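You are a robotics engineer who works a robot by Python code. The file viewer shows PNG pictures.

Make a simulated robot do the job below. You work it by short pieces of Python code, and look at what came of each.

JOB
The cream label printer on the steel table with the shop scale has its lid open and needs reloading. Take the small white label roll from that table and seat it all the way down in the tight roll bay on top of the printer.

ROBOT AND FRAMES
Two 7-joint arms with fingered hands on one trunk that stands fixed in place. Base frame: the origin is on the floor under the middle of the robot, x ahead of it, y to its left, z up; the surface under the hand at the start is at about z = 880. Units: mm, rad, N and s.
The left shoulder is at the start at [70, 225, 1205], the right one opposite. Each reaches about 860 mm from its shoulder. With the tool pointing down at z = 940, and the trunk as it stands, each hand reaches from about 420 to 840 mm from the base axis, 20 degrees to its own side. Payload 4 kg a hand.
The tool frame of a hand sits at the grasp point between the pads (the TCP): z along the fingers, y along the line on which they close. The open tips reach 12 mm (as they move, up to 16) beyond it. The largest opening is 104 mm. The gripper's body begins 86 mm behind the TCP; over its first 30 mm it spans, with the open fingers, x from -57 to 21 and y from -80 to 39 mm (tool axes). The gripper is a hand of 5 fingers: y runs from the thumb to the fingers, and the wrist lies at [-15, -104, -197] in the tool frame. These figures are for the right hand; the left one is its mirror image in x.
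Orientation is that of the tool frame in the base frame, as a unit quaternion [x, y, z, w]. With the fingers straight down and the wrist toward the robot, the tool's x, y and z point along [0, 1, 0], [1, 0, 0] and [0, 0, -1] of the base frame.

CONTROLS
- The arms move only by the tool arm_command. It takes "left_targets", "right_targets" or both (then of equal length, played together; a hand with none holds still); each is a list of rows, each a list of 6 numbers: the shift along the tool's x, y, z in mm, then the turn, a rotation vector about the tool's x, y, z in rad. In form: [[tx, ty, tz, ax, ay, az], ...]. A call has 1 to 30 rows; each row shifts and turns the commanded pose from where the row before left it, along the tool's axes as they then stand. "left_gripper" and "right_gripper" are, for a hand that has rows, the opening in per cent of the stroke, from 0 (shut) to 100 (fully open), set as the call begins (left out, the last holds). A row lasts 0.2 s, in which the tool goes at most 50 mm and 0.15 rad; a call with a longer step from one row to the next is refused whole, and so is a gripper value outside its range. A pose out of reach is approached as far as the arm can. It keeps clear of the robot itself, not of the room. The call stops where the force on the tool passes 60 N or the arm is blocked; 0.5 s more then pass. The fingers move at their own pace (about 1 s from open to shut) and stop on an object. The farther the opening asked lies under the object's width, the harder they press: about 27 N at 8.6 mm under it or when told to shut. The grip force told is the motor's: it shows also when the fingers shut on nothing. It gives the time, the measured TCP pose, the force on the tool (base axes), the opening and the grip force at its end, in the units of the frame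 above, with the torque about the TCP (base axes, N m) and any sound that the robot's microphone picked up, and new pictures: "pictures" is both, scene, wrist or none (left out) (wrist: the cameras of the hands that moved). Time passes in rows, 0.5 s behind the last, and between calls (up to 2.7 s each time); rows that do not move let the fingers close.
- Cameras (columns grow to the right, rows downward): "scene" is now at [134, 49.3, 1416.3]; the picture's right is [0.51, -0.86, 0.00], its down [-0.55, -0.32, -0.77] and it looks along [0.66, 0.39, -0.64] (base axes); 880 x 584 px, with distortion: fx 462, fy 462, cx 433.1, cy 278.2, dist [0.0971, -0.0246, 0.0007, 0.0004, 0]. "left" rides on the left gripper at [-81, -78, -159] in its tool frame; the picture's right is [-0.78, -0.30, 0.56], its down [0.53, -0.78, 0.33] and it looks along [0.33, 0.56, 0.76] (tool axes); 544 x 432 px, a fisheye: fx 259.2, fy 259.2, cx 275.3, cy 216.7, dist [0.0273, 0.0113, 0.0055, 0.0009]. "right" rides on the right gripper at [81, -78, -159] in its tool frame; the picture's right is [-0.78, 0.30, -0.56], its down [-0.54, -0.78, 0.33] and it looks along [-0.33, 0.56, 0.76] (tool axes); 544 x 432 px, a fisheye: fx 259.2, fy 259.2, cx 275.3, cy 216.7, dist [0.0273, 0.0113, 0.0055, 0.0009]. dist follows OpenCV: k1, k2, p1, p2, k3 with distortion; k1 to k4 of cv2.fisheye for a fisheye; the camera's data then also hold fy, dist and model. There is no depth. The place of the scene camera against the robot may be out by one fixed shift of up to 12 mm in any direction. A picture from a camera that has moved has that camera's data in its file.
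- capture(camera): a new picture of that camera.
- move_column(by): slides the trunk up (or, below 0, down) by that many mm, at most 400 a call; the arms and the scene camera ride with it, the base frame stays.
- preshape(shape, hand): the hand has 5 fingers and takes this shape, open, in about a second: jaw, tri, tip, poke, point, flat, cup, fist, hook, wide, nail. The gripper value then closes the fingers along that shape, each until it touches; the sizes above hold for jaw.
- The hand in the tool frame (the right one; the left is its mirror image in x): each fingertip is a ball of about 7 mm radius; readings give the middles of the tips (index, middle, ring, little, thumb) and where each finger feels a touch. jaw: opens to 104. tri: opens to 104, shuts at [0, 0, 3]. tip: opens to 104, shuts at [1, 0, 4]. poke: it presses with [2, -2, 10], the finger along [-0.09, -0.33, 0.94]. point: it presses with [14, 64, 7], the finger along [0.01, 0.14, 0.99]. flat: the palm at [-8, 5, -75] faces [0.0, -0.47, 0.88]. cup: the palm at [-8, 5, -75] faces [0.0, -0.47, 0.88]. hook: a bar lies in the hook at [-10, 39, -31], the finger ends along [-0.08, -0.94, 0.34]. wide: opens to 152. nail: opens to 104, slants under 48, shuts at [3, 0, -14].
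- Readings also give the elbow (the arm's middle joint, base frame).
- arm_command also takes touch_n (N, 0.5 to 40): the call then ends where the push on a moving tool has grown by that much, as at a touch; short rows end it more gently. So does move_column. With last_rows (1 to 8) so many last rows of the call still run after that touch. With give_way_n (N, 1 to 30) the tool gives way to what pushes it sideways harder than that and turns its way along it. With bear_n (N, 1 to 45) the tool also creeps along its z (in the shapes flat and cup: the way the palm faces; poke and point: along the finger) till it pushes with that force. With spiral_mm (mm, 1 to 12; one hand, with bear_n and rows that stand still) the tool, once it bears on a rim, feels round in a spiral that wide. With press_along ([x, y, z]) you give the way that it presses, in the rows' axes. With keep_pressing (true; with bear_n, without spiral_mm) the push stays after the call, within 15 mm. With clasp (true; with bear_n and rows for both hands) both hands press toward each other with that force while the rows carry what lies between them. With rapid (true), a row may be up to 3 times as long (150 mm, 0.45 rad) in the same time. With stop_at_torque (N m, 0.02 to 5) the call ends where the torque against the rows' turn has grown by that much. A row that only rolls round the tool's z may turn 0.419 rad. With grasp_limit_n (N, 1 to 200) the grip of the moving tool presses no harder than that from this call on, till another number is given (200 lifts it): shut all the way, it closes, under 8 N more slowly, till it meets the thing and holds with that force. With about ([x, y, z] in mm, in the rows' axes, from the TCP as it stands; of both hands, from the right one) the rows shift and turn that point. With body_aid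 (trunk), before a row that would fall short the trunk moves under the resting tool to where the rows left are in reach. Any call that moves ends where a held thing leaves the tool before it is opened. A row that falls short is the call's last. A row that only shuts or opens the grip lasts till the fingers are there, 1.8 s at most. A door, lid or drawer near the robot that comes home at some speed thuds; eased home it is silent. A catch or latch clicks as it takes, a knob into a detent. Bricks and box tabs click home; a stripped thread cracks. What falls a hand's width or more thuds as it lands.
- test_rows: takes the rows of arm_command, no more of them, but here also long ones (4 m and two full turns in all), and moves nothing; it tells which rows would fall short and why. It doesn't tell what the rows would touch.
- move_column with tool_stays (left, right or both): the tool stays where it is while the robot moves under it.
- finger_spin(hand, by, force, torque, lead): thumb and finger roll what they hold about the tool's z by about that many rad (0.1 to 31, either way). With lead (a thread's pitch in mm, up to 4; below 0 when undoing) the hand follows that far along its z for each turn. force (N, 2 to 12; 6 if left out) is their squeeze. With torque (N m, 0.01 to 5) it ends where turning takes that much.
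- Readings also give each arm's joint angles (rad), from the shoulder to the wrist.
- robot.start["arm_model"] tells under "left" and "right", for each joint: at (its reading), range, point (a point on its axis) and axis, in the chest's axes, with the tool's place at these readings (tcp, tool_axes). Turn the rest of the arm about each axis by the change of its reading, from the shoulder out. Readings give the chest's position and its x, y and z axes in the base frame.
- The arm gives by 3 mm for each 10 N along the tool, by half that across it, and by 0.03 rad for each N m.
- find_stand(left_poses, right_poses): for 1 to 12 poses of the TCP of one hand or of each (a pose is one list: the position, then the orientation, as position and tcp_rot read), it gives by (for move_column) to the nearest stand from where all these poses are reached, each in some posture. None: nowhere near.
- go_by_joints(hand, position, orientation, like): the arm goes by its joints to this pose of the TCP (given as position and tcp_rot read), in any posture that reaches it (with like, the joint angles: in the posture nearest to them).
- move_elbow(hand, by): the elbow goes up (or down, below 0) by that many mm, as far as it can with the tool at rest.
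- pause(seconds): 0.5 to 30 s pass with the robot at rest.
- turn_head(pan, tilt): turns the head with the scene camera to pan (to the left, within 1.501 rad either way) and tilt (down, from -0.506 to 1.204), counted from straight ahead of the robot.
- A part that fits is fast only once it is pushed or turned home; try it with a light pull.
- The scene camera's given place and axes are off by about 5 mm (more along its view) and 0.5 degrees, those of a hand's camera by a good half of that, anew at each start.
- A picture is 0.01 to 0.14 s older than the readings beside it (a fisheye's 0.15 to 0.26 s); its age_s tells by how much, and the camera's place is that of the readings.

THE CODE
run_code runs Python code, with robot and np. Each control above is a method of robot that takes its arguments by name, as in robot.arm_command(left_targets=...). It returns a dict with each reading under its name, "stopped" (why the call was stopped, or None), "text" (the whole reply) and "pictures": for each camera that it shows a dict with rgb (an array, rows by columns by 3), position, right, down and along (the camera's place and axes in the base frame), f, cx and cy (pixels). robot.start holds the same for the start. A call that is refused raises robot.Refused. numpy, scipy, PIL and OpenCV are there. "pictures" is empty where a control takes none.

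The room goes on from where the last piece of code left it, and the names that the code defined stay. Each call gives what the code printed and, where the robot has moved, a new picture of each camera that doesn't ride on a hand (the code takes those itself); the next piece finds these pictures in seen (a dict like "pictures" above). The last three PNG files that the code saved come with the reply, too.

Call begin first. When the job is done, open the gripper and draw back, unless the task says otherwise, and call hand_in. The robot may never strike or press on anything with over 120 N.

Request:
begin()

```text
The code runs in /workdir/runs/start0.
t: 0.0
left_position: [431.1, 433.5, 1253.1]
left_tcp_rot: [0.708, 0.707, 0.0, 0.0]
left_ft_force: [0.1, -0.5, -0.4]
left_ft_torque: [0.0, 0.02, 0.0]
left_opening: 103.4
left_grip_force: 0.0
left_shape: jaw
left_fingertips: [[-6.3, 58.5, 2.6], [11.5, 58.8, 3.9], [27.8, 60.1, -0.1], [42.6, 56.7, -19.5], [-0.1, -58.8, 2.0]]
left_joint angles: [0.209, 1.85, 0.375, 1.843, 1.796, -1.431, 0.367]
left_elbow: [69.2, 540.1, 1302.1]
right_position: [629.8, -11.1, 1276.4]
right_tcp_rot: [0.708, 0.706, 0.0, 0.001]
right_ft_force: [0.2, 0.2, -0.1]
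right_ft_torque: [0.04, 0.0, 0.0]
right_opening: 103.6
right_grip_force: 0.1
right_shape: jaw
right_fingertips: [[5.9, 58.2, 3.4], [-10.8, 59.7, 3.9], [-28.4, 58.5, -0.5], [-42.5, 57.2, -19.6], [0.0, -59.3, 2.0]]
right_joint angles: [1.965, 0.161, -1.312, 1.115, -1.89, 1.649, -2.231]
right_elbow: [371.8, -261.4, 1334.1]
trunk travel left (down, up): [-700.0, 240.0]
chest position: [-0.3, 0.2, 1204.9]
chest axes: [[1.0, -0.0004, -0.0002], [0.0004, 1.0, -0.0002], [0.0002, 0.0002, 1.0]]
head pan, tilt: [0.531, 0.696]
at 0 s; pictures: scene
```

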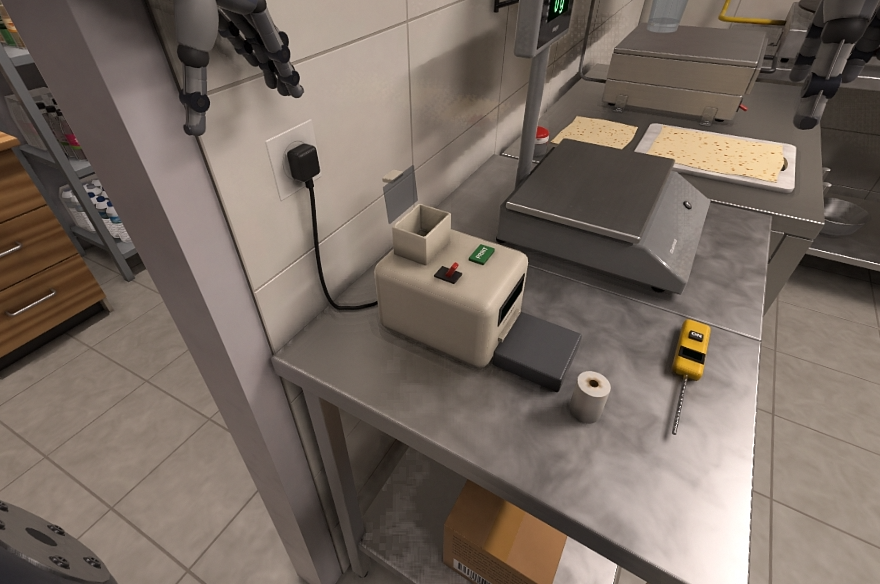

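```python
import cv2, json
from PIL import Image
s=robot.start
print(s.keys())
print({k:v for k,v in s['pictures']['scene'].items() if k!='rgb'})
print(s['arm_model'])
im=s['pictures']['scene']['rgb']
Image.fromarray(im[150:450,350:650]).resize((1200,1200),Image.BICUBIC).save('a.png')
```

```text
dict_keys(['stopped', 'text', 't', 'left_position', 'left_tcp_rot', 'left_ft_force', 'left_ft_torque', 'left_opening', 'left_grip_force', 'left_shape', 'left_fingertips', 'left_joint angles', 'left_elbow', 'right_position', 'right_tcp_rot', 'right_ft_force', 'right_ft_torque', 'right_opening', 'right_grip_force', 'right_shape', 'right_fingertips', 'right_joint angles', 'right_elbow', 'trunk travel left (down, up)', 'chest position', 'chest axes', 'head pan, tilt', 'pictures', 'arm_model'])
{'position': array([ 134. ,   49.3, 1416.3]), 'right': array([ 5.053e-01, -8.629e-01,  1.000e-04]), 'down': array([-0.554 , -0.3245, -0.7667]), 'along': array([ 0.6616,  0.3874, -0.642 ]), 'f': 462.0, 'cx': 433.1, 'cy': 278.2, 'fy': 462.0, 'dist': array([ 0.0971, -0.0246,  0.0007,  0.0004,  0.    ]), 'model': 'radial', 'age_s': 0.104}
{'left': {'at': [0.20892, 1.85022, 0.37455, 1.84307, 1.79559, -1.43082, 0.36652], 'range': [[-1.15192, 2.96706], [-0.40143, 2.56563], [-2.56563, 2.56563], [0.03491, 2.51327], [-2.86234, 2.86234], [-2.00713, 2.00713], [-3.00197, 3.00197]], 'point': [[69.8, 154.8, 0.1], [69.8, 224.8, 0.1], [64.1, 319.9, 26.8], [67.6, 539.9, 99.9], [152.6, 522.6, 152.2], [325.8, 447.6, 246.0], [358.9, 447.6, 202.0]], 'axis': [[0.0, -1.0, -0.0002], [0.9782, 0.0, 0.2076], [0.0573, -0.9612, -0.2699], [0.5437, 0.2568, -0.799], [-0.8219, 0.3557, -0.4449], [-0.2869, -0.9333, -0.2162], [-0.602, 0.0001, 0.7985]], 'slides': [False, False, False, False, False, False, False], 'tcp': [430.3, 432.7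, 48.7], 'tool_axes': [[0.0007, 1.0, 0.0005], [1.0, -0.0007, 0.0003], [0.0003, 0.0005, -1.0]]}, 'right': {'at': [1.96489, 0.15987, -1.31336, 1.11527, -1.89002, 1.64986, -2.23053], 'range': [[-1.15192, 2.96706], [-0.40143, 2.56563], [-2.56563, 2.56563], [0.03491, 2.51327], [-2.86234, 2.86234], [-2.00713, 2.00713], [-3.00197, 3.00197]], 'point': [[69.8, -155.2, 0.0], [69.8, -225.2, 0.0], [160.0, -241.0, 37.6], [371.5, -258.7, 131.1], [431.2, -191.8, 178.1], [524.1, -25.9, 269.0], [557.2, -25.9, 225.1]], 'axis': [[0.0, -1.0, -0.0002], [0.3842, 0.0002, -0.9232], [0.9115, -0.1592, 0.3793], [-0.4089, -0.2516, 0.8772], [0.4407, 0.7873, 0.4313], [-0.6304, 0.6135, -0.4756], [0.6022, -0.0001, -0.7983]], 'slides': [False, False, False, False, False, False, False], 'tcp': [628.6, -10.9, 71.8], 'tool_axes': [[0.0006, 1.0, 0.0004], [1.0, -0.0006, 0.0005], [0.0005, 0.0004, -1.0]]}}
at 0 s; pictures: a.png
```

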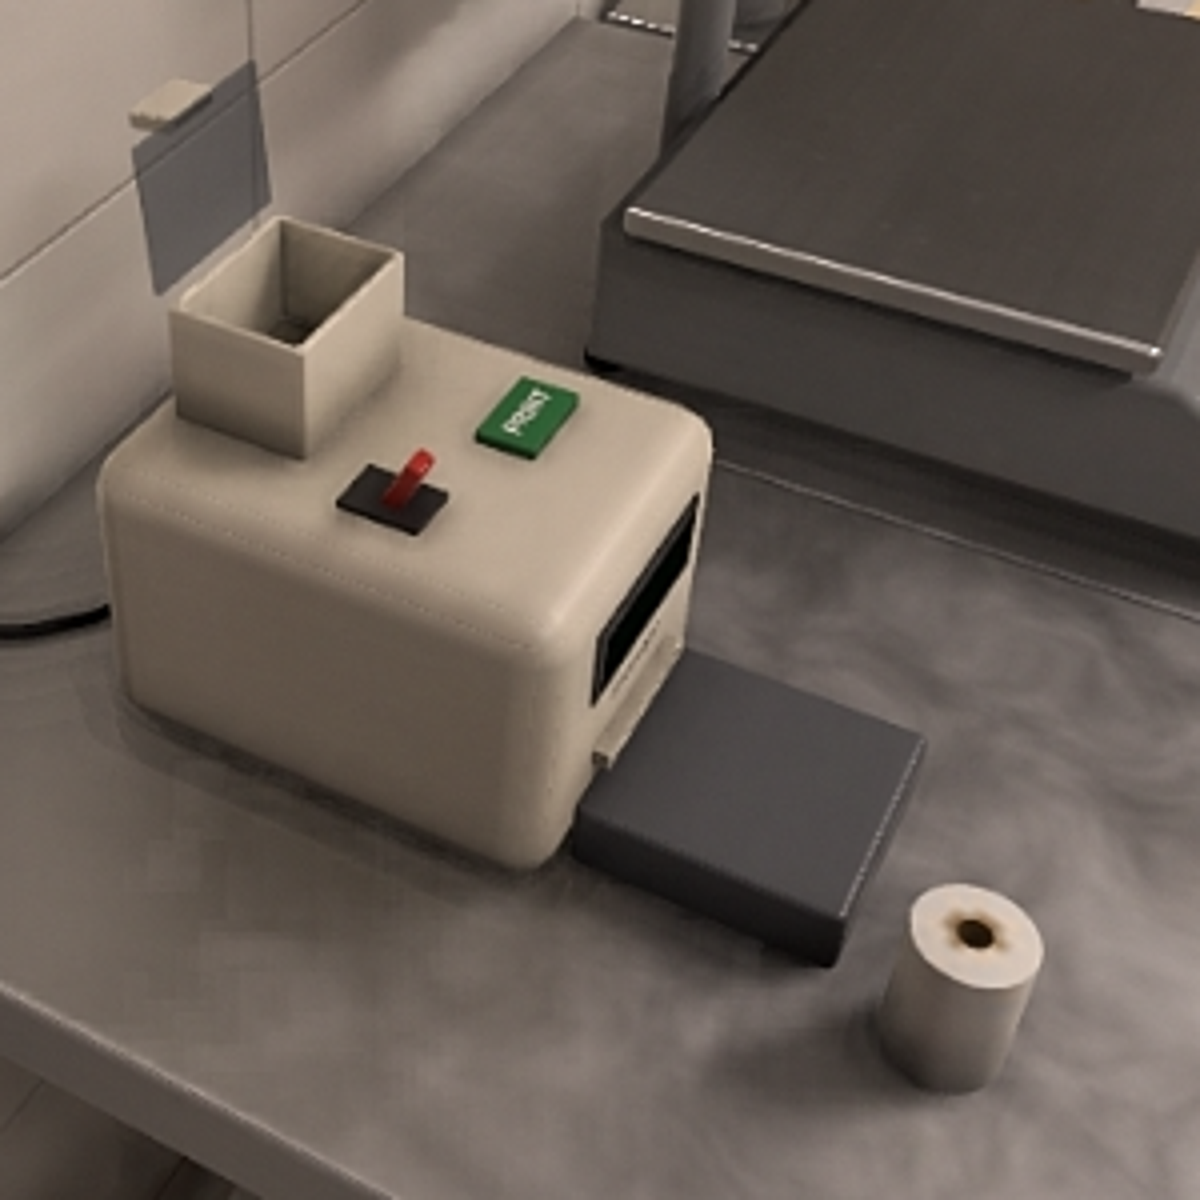

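```python
from scipy.spatial.transform import Rotation as Rot
def ray(cam,u,v):
    K=np.array([[cam['f'],0,cam['cx']],[0,cam.get('fy',cam['f']),cam['cy']],[0,0,1.]])
    p=np.array([[[u,v]]],float)
    if cam.get('model')=='radial':
        x,y=cv2.undistortPointsIter(p,K,np.array(cam['dist']),None,None,(3,100,1e-9))[0,0]
    else:
        x,y=cv2.fisheye.undistortPoints(p,K,np.array(cam['dist']))[0,0]
    d=x*np.array(cam['right'])+y*np.array(cam['down'])+np.array(cam['along'])
    return np.array(cam['position']),d/np.linalg.norm(d)
def onz(cam,u,v,z):
    o,d=ray(cam,u,v); return o+d*(z-o[2])/d[2]
def proj(cam,P):
    P=np.atleast_2d(np.array(P,float))-np.array(cam['position'])
    Q=np.stack([P@cam['right'],P@cam['down'],P@cam['along']],1)
    K=np.array([[cam['f'],0,cam['cx']],[0,cam.get('fy',cam['f']),cam['cy']],[0,0,1.]])
    if cam.get('model')=='radial':
        return cv2.projectPoints(Q,np.zeros(3),np.zeros(3),K,np.array(cam['dist']))[0][:,0]
    return cv2.fisheye.projectPoints(Q[None],np.zeros(3),np.zeros(3),K,np.array(cam['dist']))[0][0]
def tri(obs):
    A=np.zeros((3,3));b=np.zeros(3);rs=[]
    for cam,u,v in obs:
        o,d=ray(cam,u,v);M=np.eye(3)-np.outer(d,d);A+=M;b+=M@o;rs.append((o,M))
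    P=np.linalg.solve(A,b)
    return P,[round(float(np.linalg.norm(M@(P-o))),1) for o,M in rs]
S0=s['pictures']['scene']
def z0(u,v): return 350+(u+.5)/4-.5,150+(v+.5)/4-.5
print('roll base',onz(S0,*z0(943,1040),880))
for z in (930,940,950): print('top',z,onz(S0,*z0(977,934),z))
print('printer corner',onz(S0,*z0(530,870),880),onz(S0,*z0(130,700),880))
for z in (1020,1040,1060):
    print(z,[onz(S0,*z0(*p),z).round() for p in [(170,310),(302,348),(404,254),(277,216)]])
print('table',[onz(S0,*p,880).round() for p in [(273,357),(690,583),(760,340),(750,583)]])
L=robot.capture(camera='left');R=robot.capture(camera='right')
print(L.keys())
L0=L['pictures']['left'];R0=R['pictures']['right']
Image.fromarray(L0['rgb']).resize((1088,864),Image.BICUBIC).save('l.png')
Image.fromarray(R0['rgb']).resize((1088,864),Image.BICUBIC).save('r.png')
print({k:v for k,v in L0.items() if k!='rgb'})
```

```text
roll base [553.93641202  60.13200897 880.        ]
top 930 [559.07983982  60.92821838 930.        ]
top 940 [550.3387368   60.68910223 940.        ]
top 950 [541.59763378  60.44998608 950.        ]
printer corner [547.95120239 208.50059614 880.        ] [544.63285603 384.92014268 880.        ]
1020 [array([ 616.,  405., 1020.]), array([ 620.,  348., 1020.]), array([ 697.,  346., 1020.]), array([ 696.,  406., 1020.])]
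1040 [array([ 592.,  387., 1040.]), array([ 595.,  333., 1040.]), array([ 668.,  331., 1040.]), array([ 668.,  388., 1040.])]
1060 [array([ 567.,  369., 1060.]), array([ 571.,  318., 1060.]), array([ 640.,  316., 1060.]), array([ 639.,  370., 1060.])]
table [array([409., 486., 880.]), array([412., -80., 880.]), array([ 811., -125.,  880.]), array([ 443., -128.,  880.])]
dict_keys(['stopped', 'text', 'taken', 'pictures'])
{'position': array([ 351.2,  352. , 1413.2]), 'right': array([-0.2966, -0.7753, -0.5576]), 'down': array([-0.7762,  0.5358, -0.3322]), 'along': array([ 0.5564,  0.3342, -0.7608]), 'f': 259.2, 'cx': 275.3, 'cy': 216.7, 'fy': 259.2, 'dist': array([0.0273, 0.0113, 0.0055, 0.0009]), 'model': 'fisheye', 'age_s': 0.224}
at 0 s; pictures: l.png, r.png
```

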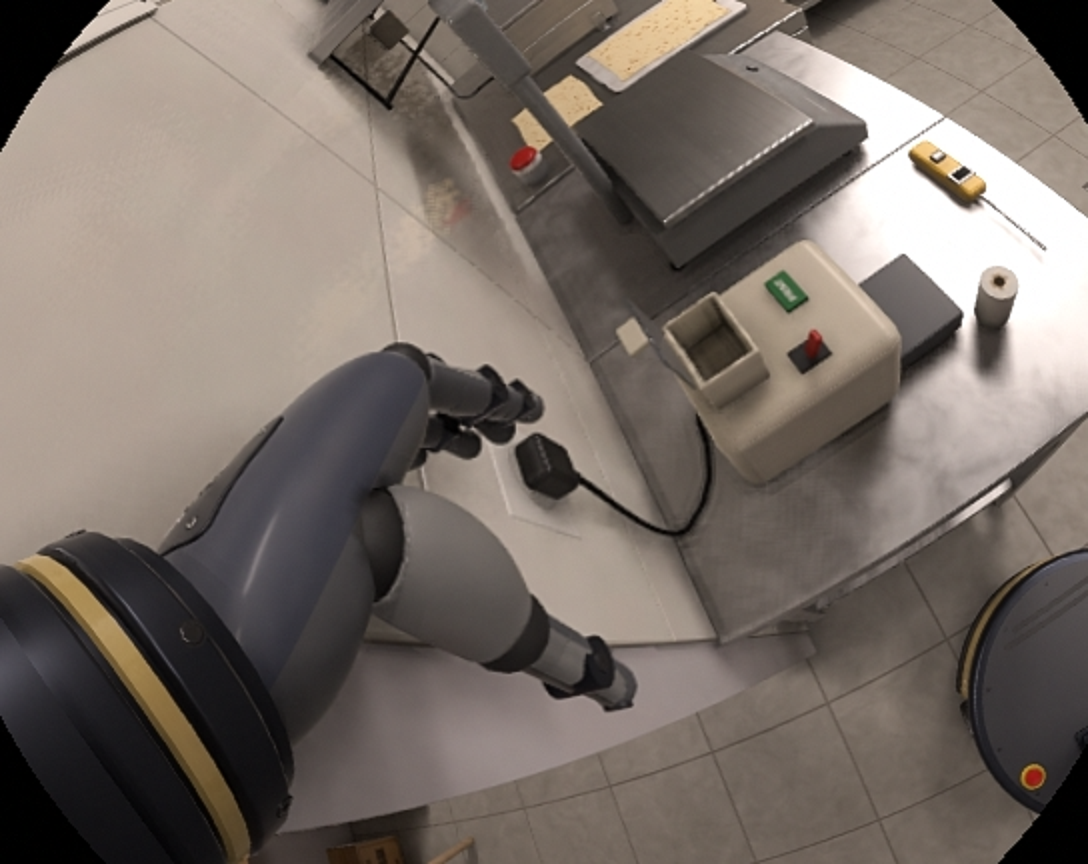

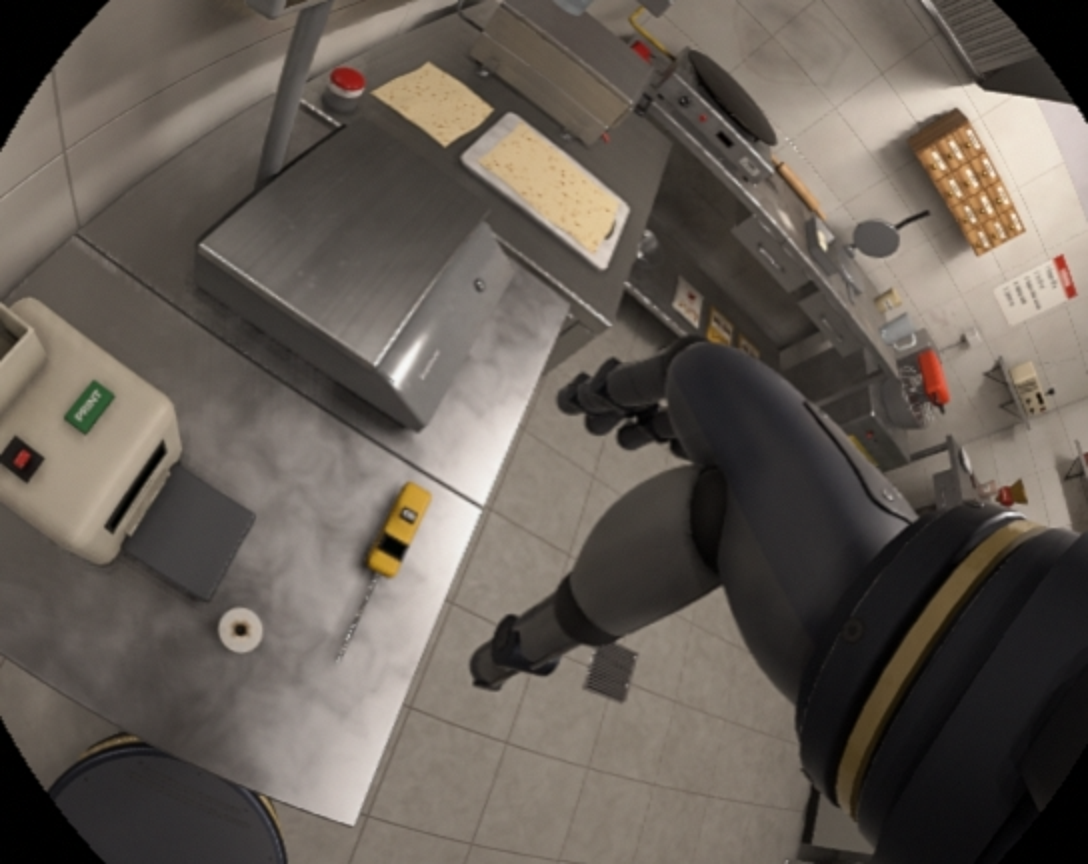

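```python
def crop(cam,x0,y0,w,h,k,name):
    a=Image.fromarray(cam['rgb'][y0:y0+h,x0:x0+w]).resize((w*k,h*k),Image.BICUBIC);a.save(name)
    return lambda u,v:(cam,x0+(u+.5)/k-.5,y0+(v+.5)/k-.5)
cl=crop(L0,295,135,110,80,11,'a.png')
cs=crop(S0,375,160,100,110,10,'b.png')
P,e=tri([(S0,*z0(977,934)),(L0,999/2-.25,281/2-.25),(R0,241/2-.25,630/2-.25)]);print(P,e)
```

```text
[549.0816517   61.60770374 937.63602011] [2.7, 3.7, 1.5]
at 0 s; pictures: a.png, b.png
```

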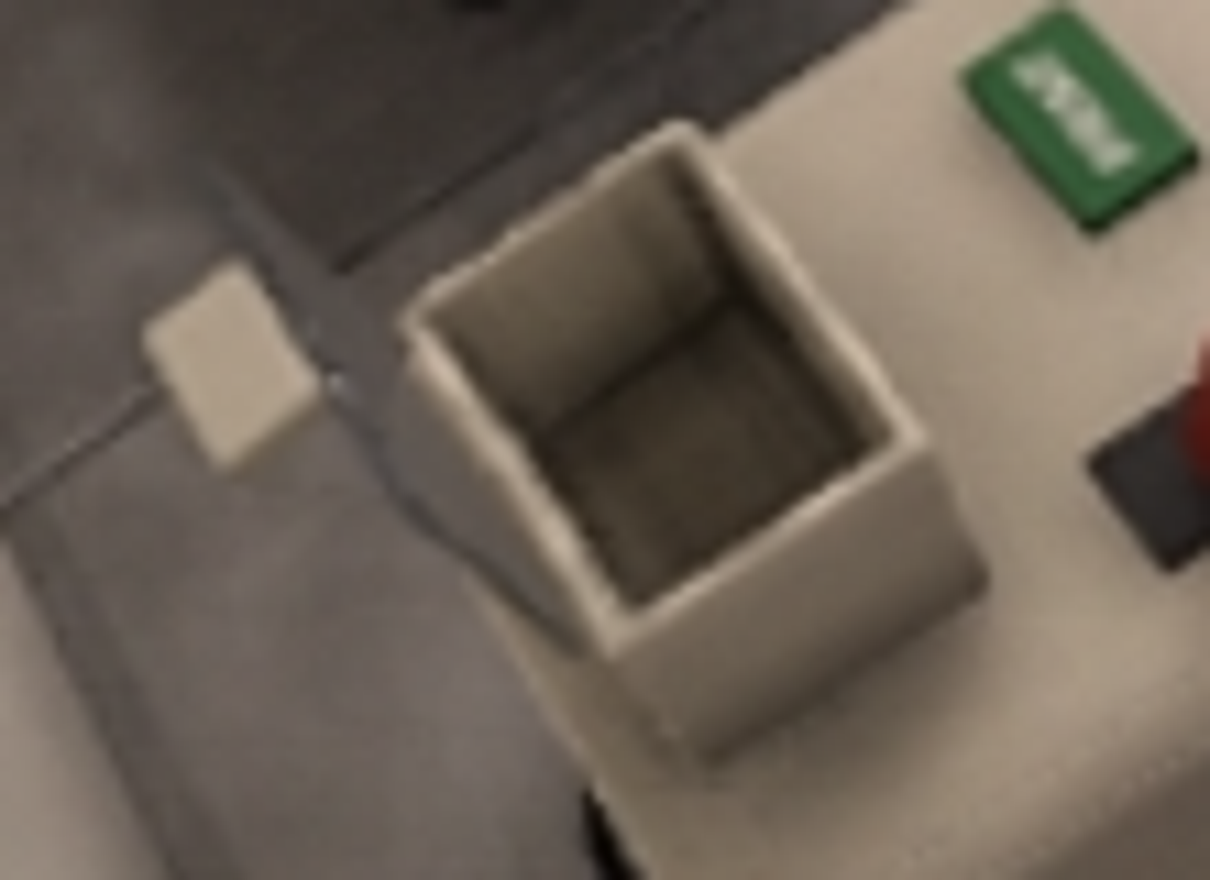

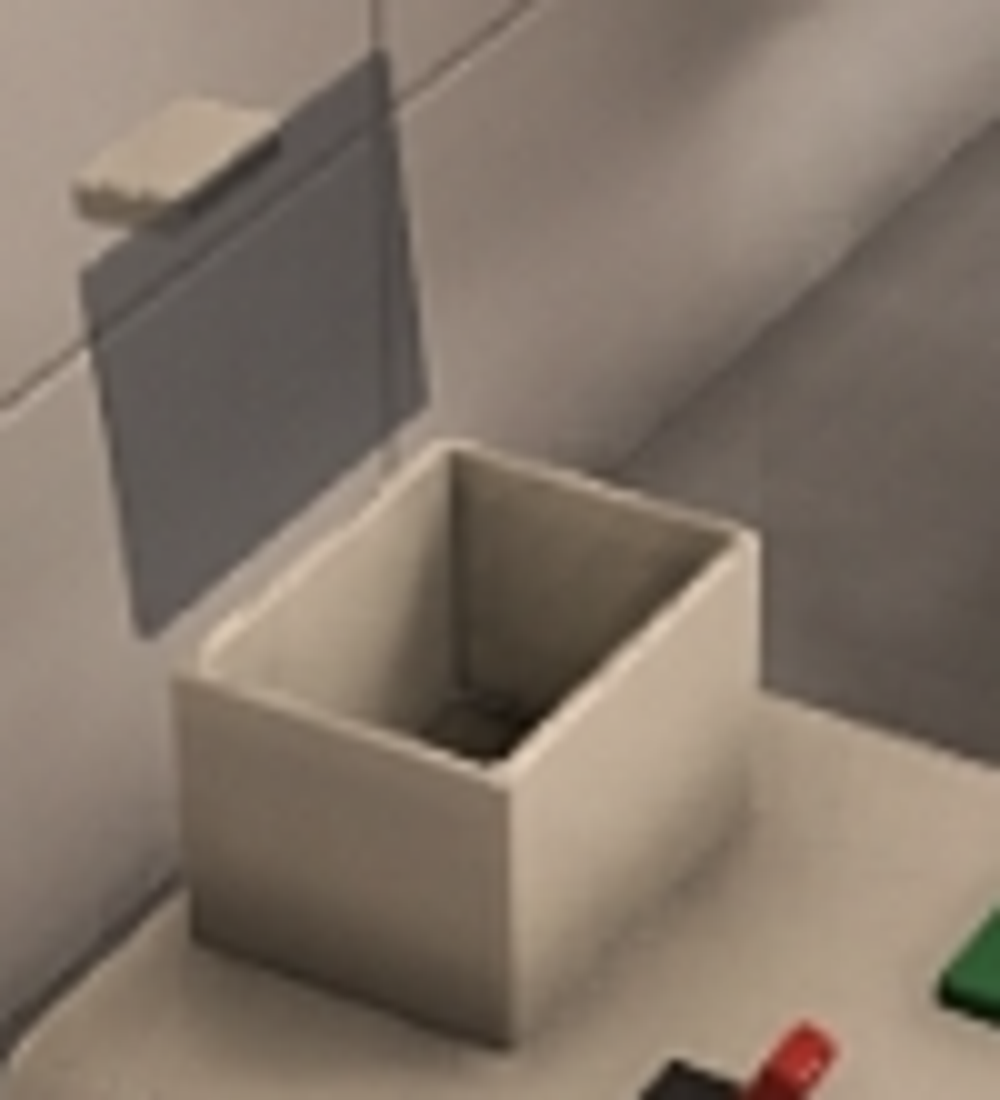

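```python
for n,a,b in [('near-left',(172,678),(612,655)),('near-right',(510,788),(928,438)),('far-right',(758,532),(683,115)),('far-left',(447,437),(397,322)),('nr-bottom',(513,1050),(990,585)),('nl-bottom',(192,938),(705,768)),('floor far-left',(465,695),(535,440)),('tab',(75,188),(222,470)),('tab2',(185,97),(143,338))]:
    P,e=tri([cs(*a),cl(*b)]);print(n,P.round(1),e)
cr=crop(R0,100,295,40,40,20,'a.png')
cs2=crop(S0,560,360,64,72,14,'b.png')
cl2=crop(L0,475,122,45,50,18,'c.png')
```

```text
near-left [ 568.1  372.8 1056.1] [2.7, 2.7]
near-right [ 567.8  317.5 1057.2] [2.6, 2.6]
far-right [ 639.   317.8 1059.2] [1.9, 1.9]
far-left [ 641.6  373.3 1056.1] [3.0, 3.0]
nr-bottom [ 567.8  318.5 1011.6] [3.4, 3.4]
nl-bottom [ 568.1  372.3 1011.3] [2.6, 2.6]
floor far-left [ 635.6  367.  1016. ] [2.7, 2.7]
tab [ 592.2  400.8 1112.5] [2.5, 2.5]
tab2 [ 618.9  400.9 1114. ] [2.9, 2.9]
at 0 s; pictures: a.png, b.png, c.png
```

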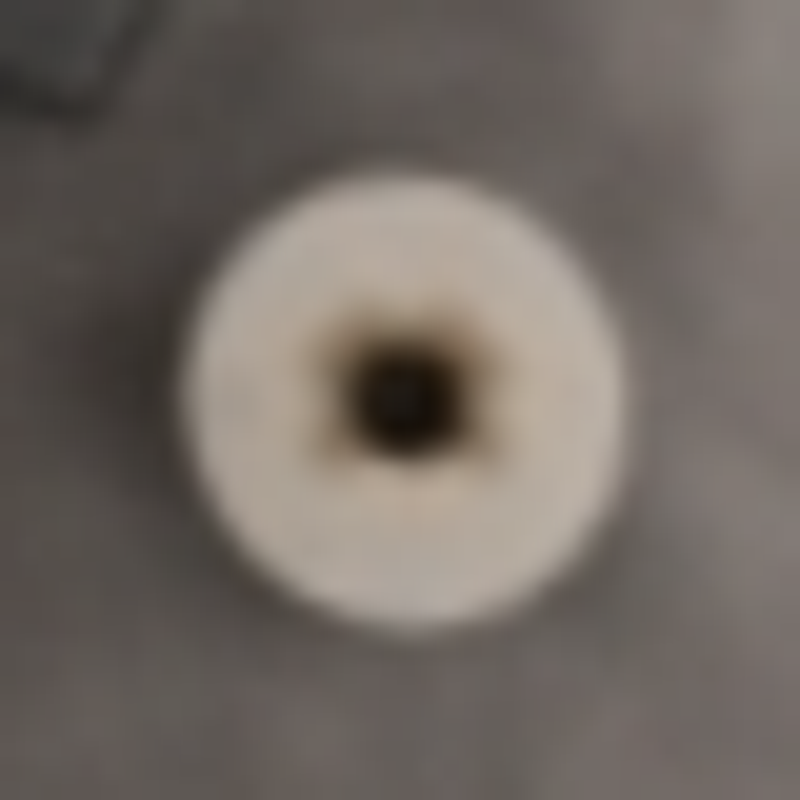

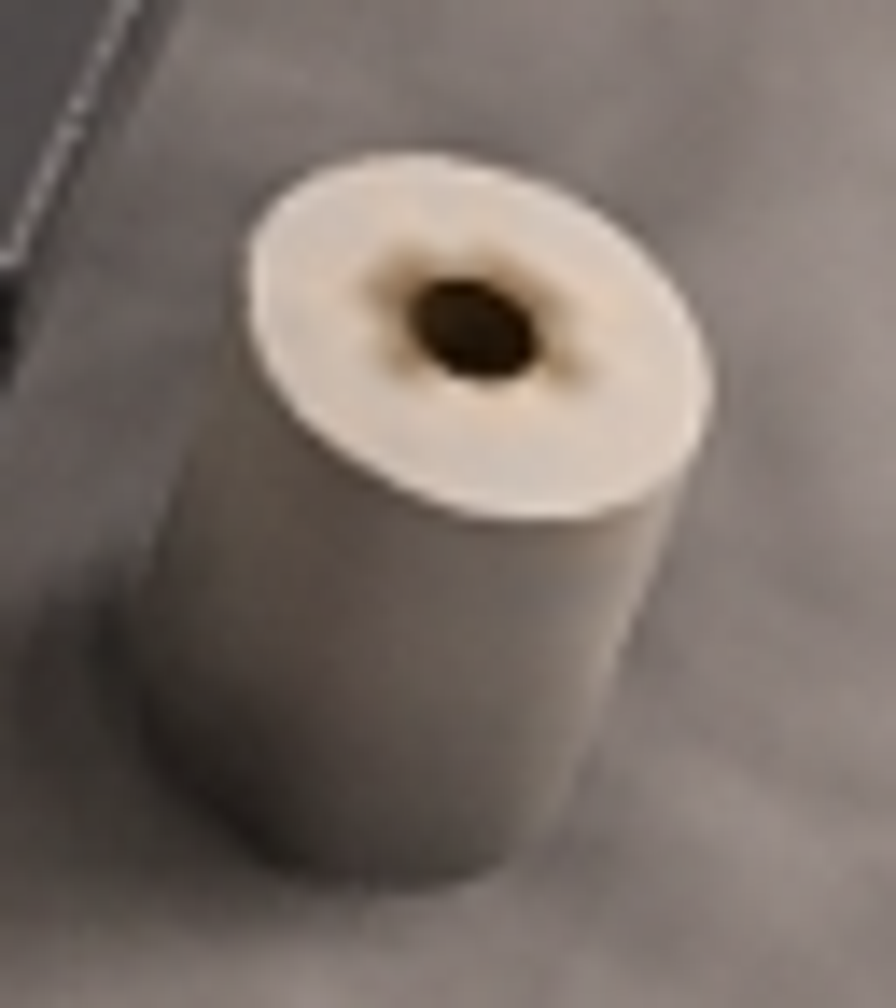

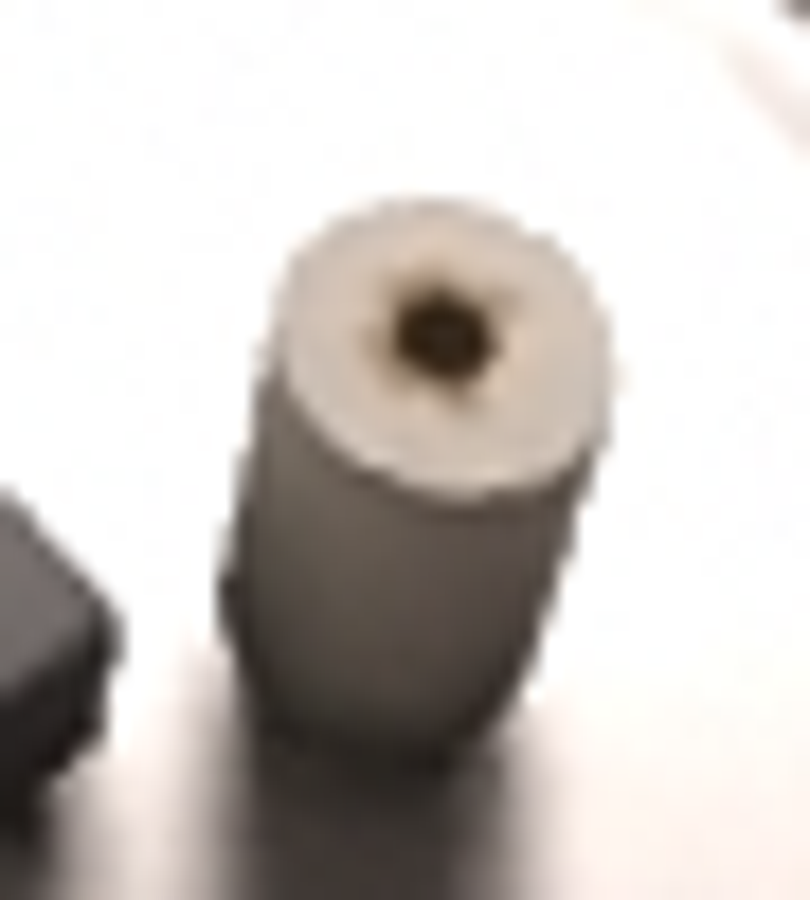

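```python
P,e=tri([cr(405,402),cs2(474,330),cl2(443,335)]);print(P,e)
P,e=tri([cr(405,402),cl2(443,335)]);print(P,e)
for pts,c in [([(182,400),(628,400),(405,172),(405,634)],cr),([(247,280),(713,390),(410,152),(550,520)],cs2)]:
    print([onz(*c(*p),938).round(1) for p in pts])
# overlay
def overlay(cam,x0,y0,w,h,k,lines,name):
    a=np.array(Image.fromarray(cam['rgb'][y0:y0+h,x0:x0+w]).resize((w*k,h*k),Image.BICUBIC))
    for ln in lines:
        p=(proj(cam,ln)-[x0,y0]+.5)*k-.5
        cv2.polylines(a,[p.round().astype(np.int32)],False,(0,255,0),1,cv2.LINE_AA)
    Image.fromarray(a).save(name)
def circ(c,r,ax=(0,0,1)):
    ax=np.array(ax,float);ax/=np.linalg.norm(ax);u=np.cross(ax,[1,0,0] if abs(ax[0])<.9 else [0,1,0]);u/=np.linalg.norm(u);v=np.cross(ax,u)
    t=np.linspace(0,2*np.pi,60)[:,None];return np.array(c)+r*(np.cos(t)*u+np.sin(t)*v)
c=onz(*cs2(474,330),938);print(c)
overlay(S0,560,360,64,72,14,[circ(c,21),circ(c-[0,0,57],21)],'a.png')
for p in [(205,665),(495,765),(735,540),(455,452)]: print(onz(*cs(*p),1057).round(1))
for p in [(632,612),(897,436),(676,145),(425,318)]: print(onz(*cl(*p),1057).round(1))
```

```text
[548.88219786  62.18930474 938.05058228] [1.6, 2.4, 3.4]
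[548.67645877  61.7204399  933.6088775 ] [1.9, 1.9]
[array([540.8,  80.4, 938. ]), array([560. ,  45.3, 938. ]), array([568.4,  72.1, 938. ]), array([532. ,  53.9, 938. ])]
[array([546.8,  80. , 938. ]), array([556.2,  41.7, 938. ]), array([568.8,  71.6, 938. ]), array([535. ,  50.3, 938. ])]
[551.80512474  61.25208138 938.        ]
[ 575.4  369.4 1057. ]
[ 575.   321.8 1057. ]
[ 641.4  321.3 1057. ]
[ 641.7  369.1 1057. ]
[ 569.   368.4 1057. ]
[ 568.6  322.3 1057. ]
[ 634.6  322.5 1057. ]
[ 635.   370.6 1057. ]
at 0 s; pictures: a.png
```

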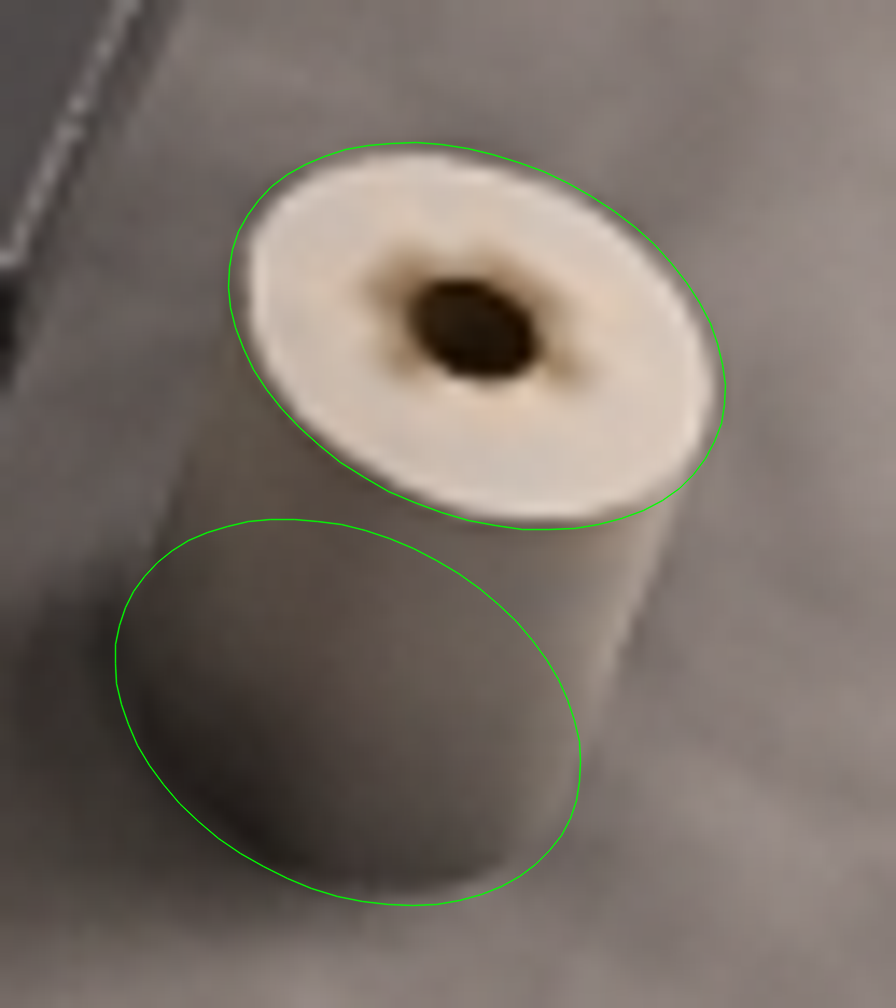

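```python
np.set_printoptions(suppress=True,precision=2,linewidth=150)
ST=dict(robot.start)
def upd(r):
    for k,v in r.items():
        if k not in('pictures',): ST[k]=v
    return r
def pose(h): return np.array(ST[h+'_position'],float),Rot.from_quat(ST[h+'_tcp_rot'])
RD=Rot.from_matrix(np.array([[0,1,0],[1,0,0],[0,0,-1.]]))
def ori(yaw=0,tilt=0,pitch=0):
    # yaw about base z, then tilt about tool y, then pitch about tool x (deg)
    return Rot.from_euler('z',yaw,degrees=True)*RD*Rot.from_euler('y',tilt,degrees=True)*Rot.from_euler('x',pitch,degrees=True)
def mkrows(p0,R0,p1,R1,step=25,astep=0.1,nmin=1):
    p1=np.array(p1,float)
    rv=(R0.inv()*R1).as_rotvec()
    n=int(max(nmin,np.ceil(np.linalg.norm(p1-p0)/step),np.ceil(np.linalg.norm(rv)/astep)))
    rows=[];R=R0
    for i in range(n):
        rows.append([*map(float,R.inv().apply((p1-p0)/n)),*map(float,rv/n)]);R=R*Rot.from_rotvec(rv/n)
    return rows
def show(h,r=None):
    p,R=pose(h)
    print(h,'t',ST['t'],'p',p,'x',R.apply([1,0,0]).round(3),'y',R.apply([0,1,0]).round(3),'F',ST[h+'_ft_force'],'open',ST[h+'_opening'],'gf',ST[h+'_grip_force'],'elbow',ST[h+'_elbow'],'stop',ST.get('stopped'))
def go(h,p1,R1=None,step=25,astep=0.1,grip=None,quiet=False,**kw):
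    p0,R0=pose(h)
    if R1 is None:R1=R0
    rows=mkrows(p0,R0,p1,R1,step,astep)
    while rows:
        a={h+'_targets':rows[:30]};rows=rows[30:]
        if grip is not None:a[h+'_gripper']=grip
        r=upd(robot.arm_command(**a,**kw))
        if r['stopped']:print(r['text']);break
    if not quiet:
        show(h,r);p,R=pose(h);print('   err',p-np.array(p1),np.degrees((R*R1.inv()).as_rotvec()))
    return r
def test(h,*wps):
    p0,R0=pose(h);rows=[]
    for p1,R1 in wps:
        rows+=mkrows(p0,R0,p1,R1,100,0.3);p0,R0=np.array(p1,float),R1
    r=robot.test_rows(**{h+'_targets':rows});print(len(rows),r['text']);return r
def cap(c): return robot.capture(camera=c)['pictures'][c]
def sv(cam,name,k=2):
    h,w=cam['rgb'].shape[:2];Image.fromarray(cam['rgb']).resize((w*k,h*k),Image.BICUBIC).save(name)
r=upd(robot.preshape(shape='tri',hand='right'));print(r['text'])
sv(cap('right'),'a.png')
r=upd(robot.preshape(shape='tip',hand='right'));print(r['right_fingertips'])
sv(cap('right'),'b.png')
for g in (70,55,38):
    r=upd(robot.arm_command(right_targets=[[0]*6],right_gripper=g));print(g,r['right_opening'],r['right_fingertips'])
sv(cap('right'),'c.png')
```

```text
t: 0.9
left_position: [430.8, 433.7, 1253.1]
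left_tcp_rot: [0.707, 0.707, 0.0, 0.0]
left_ft_force: [0.1, 0.0, 1.2]
left_ft_torque: [0.01, -0.01, -0.01]
left_opening: 103.4
left_grip_force: 0.0
left_shape: jaw
left_fingertips: [[-6.3, 58.5, 2.6], [11.5, 58.8, 3.9], [27.8, 60.1, -0.1], [42.6, 56.7, -19.5], [-0.1, -58.8, 2.0]]
left_joint angles: [0.209, 1.85, 0.375, 1.843, 1.796, -1.431, 0.367]
left_elbow: [69.2, 540.1, 1302.1]
right_position: [629.7, -10.9, 1276.4]
right_tcp_rot: [0.707, 0.707, 0.0, 0.001]
right_ft_force: [-0.9, -0.3, 0.4]
right_ft_torque: [-0.01, -0.04, -0.01]
right_opening: 101.9
right_grip_force: 0.1
right_shape: tri
right_fingertips: [[8.8, 58.7, 2.9], [-8.5, 59.7, 4.7], [-24.9, -8.3, -49.7], [-35.1, -9.0, -56.0], [0.0, -59.3, 2.0]]
right_joint angles: [1.965, 0.161, -1.314, 1.115, -1.89, 1.649, -2.231]
right_elbow: [371.8, -259.3, 1336.4]
trunk travel left (down, up): [-700.0, 240.0]
chest position: [-0.4, 0.2, 1204.9]
chest axes: [[1.0, 0.0001, -0.0001], [-0.0001, 1.0, -0.0002], [0.0001, 0.0002, 1.0]]
head pan, tilt: [0.531, 0.696]
[[0.5, 58.4, 3.9], [-8.8, -4.5, -41.9], [-25.1, -7.4, -55.5], [-35.8, -8.2, -60.5], [0.3, -60.2, 1.8]]
70 69.4 [[1.0, 42.2, 4.2], [-9.4, -3.8, -47.9], [-24.8, -7.9, -56.4], [-36.3, -8.3, -62.1], [0.0, -43.5, 3.9]]
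55 56.3 [[0.3, 34.9, 4.4], [-9.0, -4.0, -46.8], [-24.8, -6.9, -55.4], [-37.0, -8.3, -61.8], [0.0, -35.6, 3.6]]
38 39.6 [[-0.1, 27.0, 4.2], [-9.0, -4.0, -46.8], [-24.8, -6.9, -55.4], [-36.0, -8.3, -61.8], [-0.1, -27.0, 2.8]]
at 6 s; pictures: scene, a.png, b.png, c.png
```

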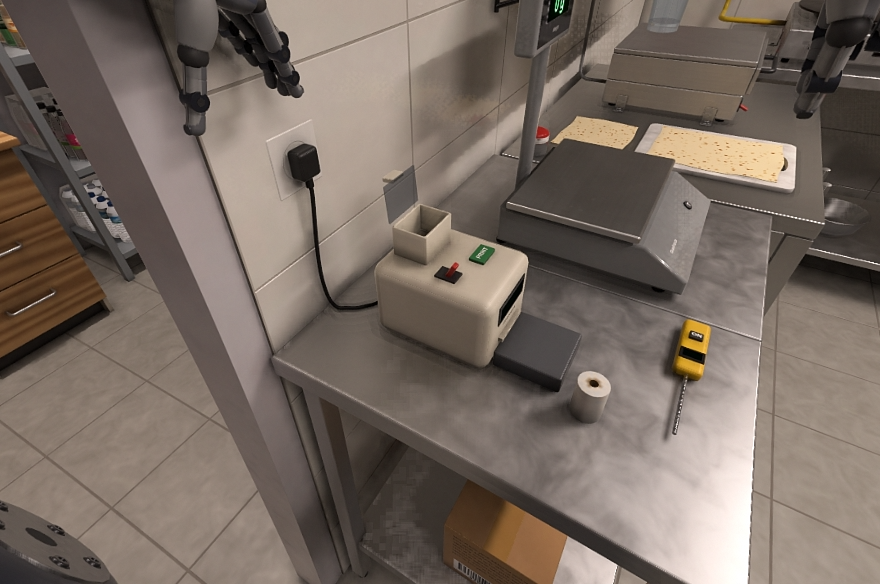

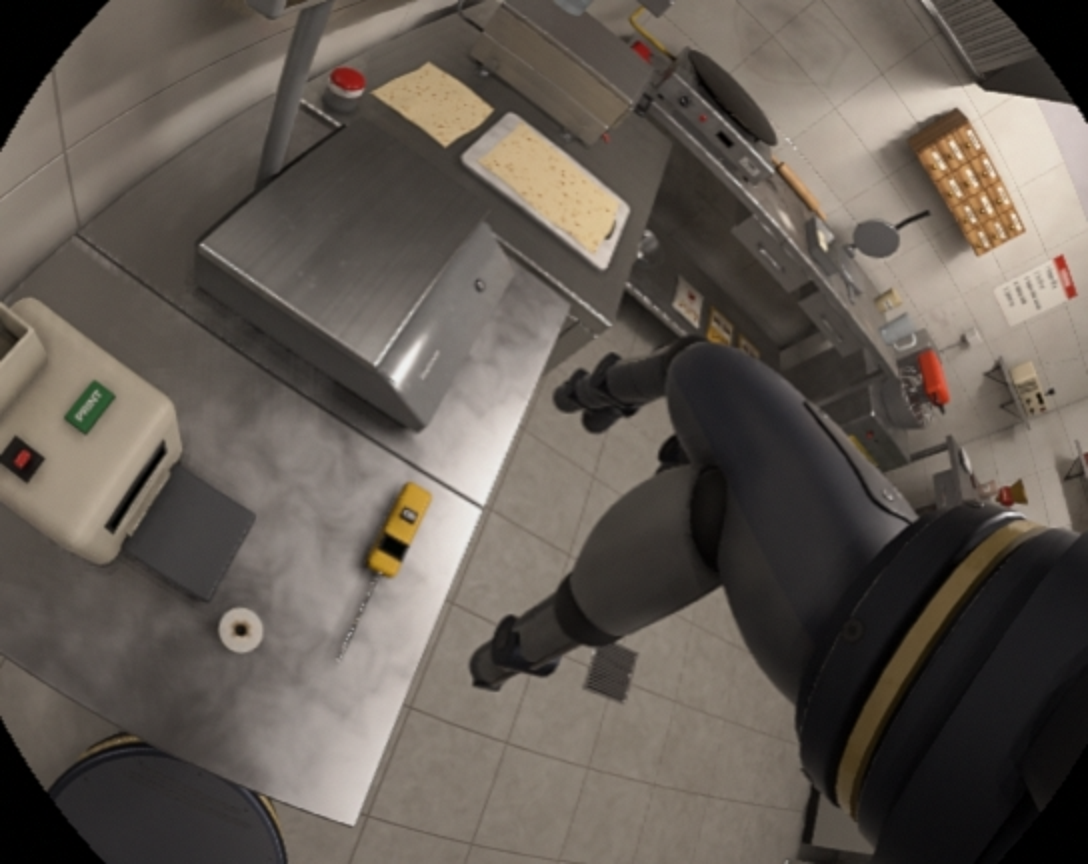

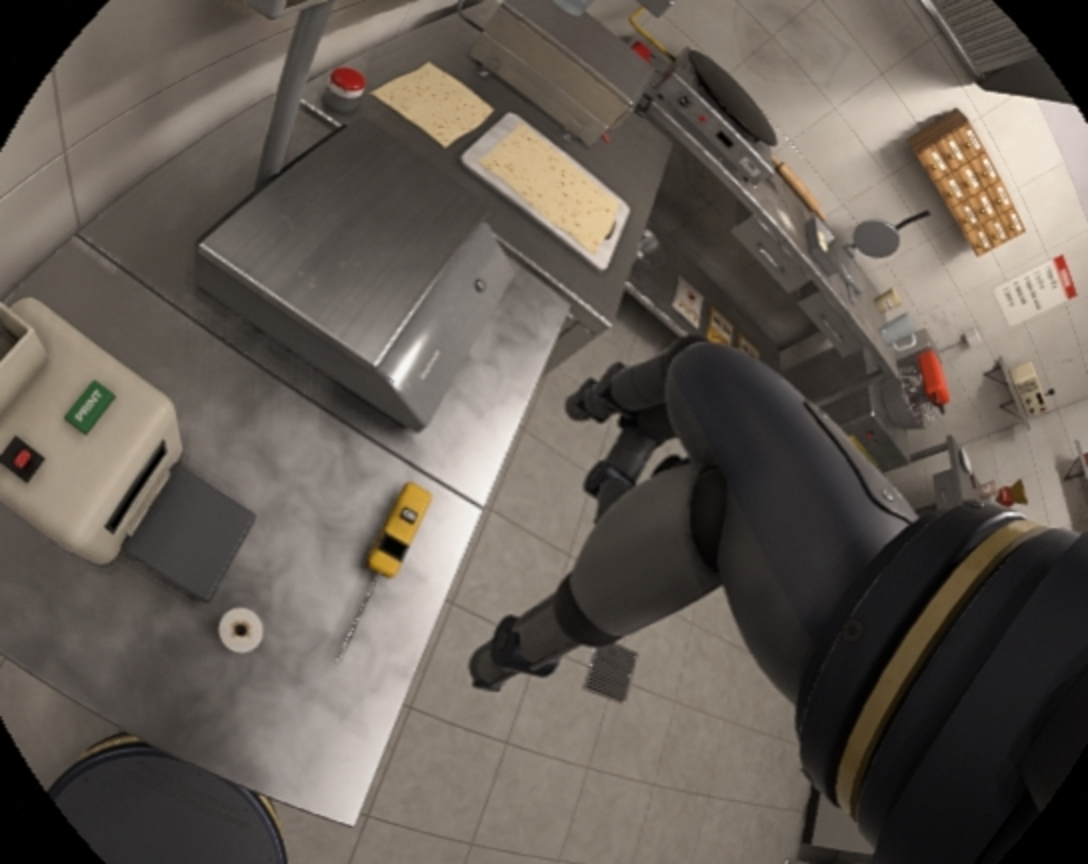

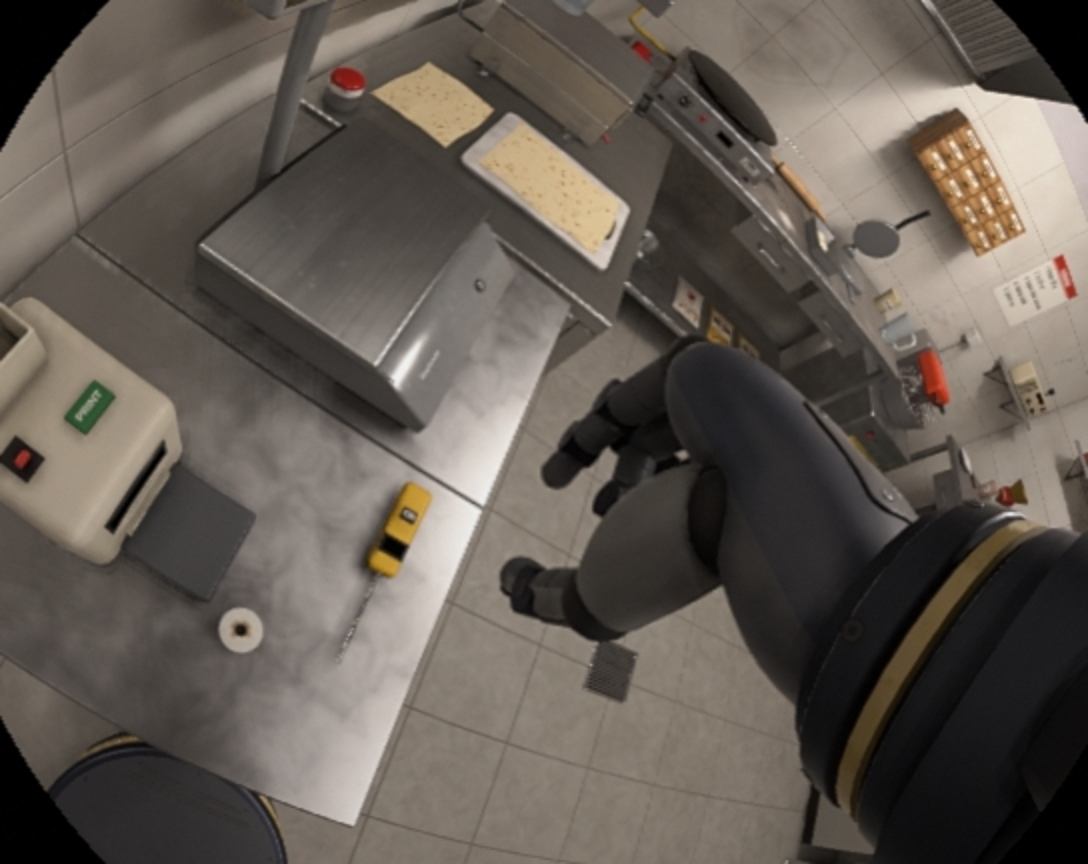

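```python
for n,p in [('tray near top',(843,920)),('tray far top',(925,738)),('tray near bottom',(832,965))]:
    print(n,[onz(S0,*z0(*p),z).round() for z in (880,905)])
print('thermo',[onz(S0,*p,885).round() for p in [(674,434),(687,378),(698,322)]])
def PQ(p,R): return [*map(float,p),*map(float,R.as_quat())]
rp=[PQ([549,62,916],ori(0,45)),PQ([500,40,902],ori(90,-45))]
lp=[PQ([500,40,912],ori(0,25)),PQ([604,345,1068],ori(0,25))]
print(robot.find_stand(right_poses=rp)['text']);print(robot.find_stand(left_poses=lp)['text'])
test('right',([549,0,1050],ori(0,45)),([549,62,916],ori(0,45)),([530,40,1000],ori(0,45)),([500,40,1000],ori(90,-45)),([500,40,902],ori(90,-45)))
test('left',([480,330,1253],ori(0,0)),([604,335,1160],ori(0,25)),([604,345,1068],ori(0,25)))
```

```text
tray near top [array([585., 104., 880.]), array([564., 101., 905.])]
tray far top [array([686., 105., 880.]), array([660., 102., 905.])]
tray near bottom [array([564., 101., 880.]), array([544.,  99., 905.])]
thermo [array([572., -42., 885.]), array([674., -44., 885.]), array([799., -43., 885.])]
by: 0.0
by: 0.0
14 every row is in reach
right fingertips at the last pose, as now bent (base frame): [[501.0, 68.0, 900.0], [472.0, 37.0, 942.0], [477.0, 34.0, 959.0], [480.0, 33.0, 972.0], [501.0, 14.0, 900.0]]
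5 every row is in reach
left fingertips at the last pose, as now bent (base frame): [[662.0, 340.0, 1063.0], [663.0, 356.0, 1070.0], [664.0, 370.0, 1080.0], [661.0, 375.0, 1104.0], [545.0, 345.0, 1067.0]]
at 6 s; pictures: scene
```

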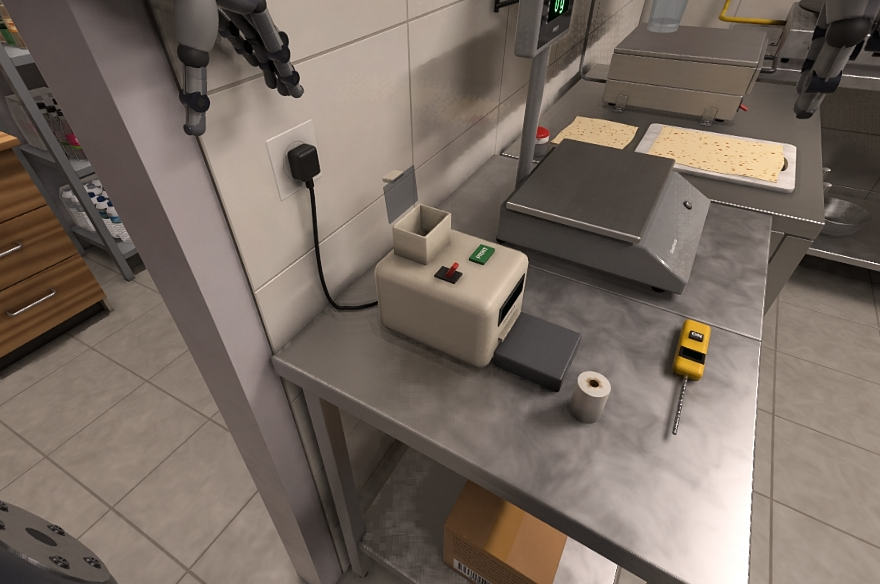

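```python
go('left',[480,330,1253],ori(0,0),step=30)
r=upd(robot.preshape(shape='tip',hand='left'))
go('left',[590,330,1170],ori(0,25),step=25,grip=60)
upd(robot.pause(seconds=0.6))
L1=cap('left');sv(L1,'a.png')
```

```text
left t 7.0 p [ 479.   328.9 1253.5] x [0. 1. 0.] y [ 1. -0.  0.] F [0.1, 0.5, 0.5] open 103.8 gf 0.0 elbow [105.4, 492.1, 1400.0] stop None
   err [-1.  -1.1  0.5] [ 0.    0.   -0.08]
left t 9.7 p [ 589.9  329.4 1169.4] x [-0.    0.91  0.42] y [1. 0. 0.] F [-0.3, 0.3, 0.5] open 62.5 gf 0.1 elbow [226.8, 422.3, 1417.1] stop None
   err [-0.1 -0.6 -0.6] [ 0.16 -0.04  0.16]
at 10 s; pictures: scene, a.png
```

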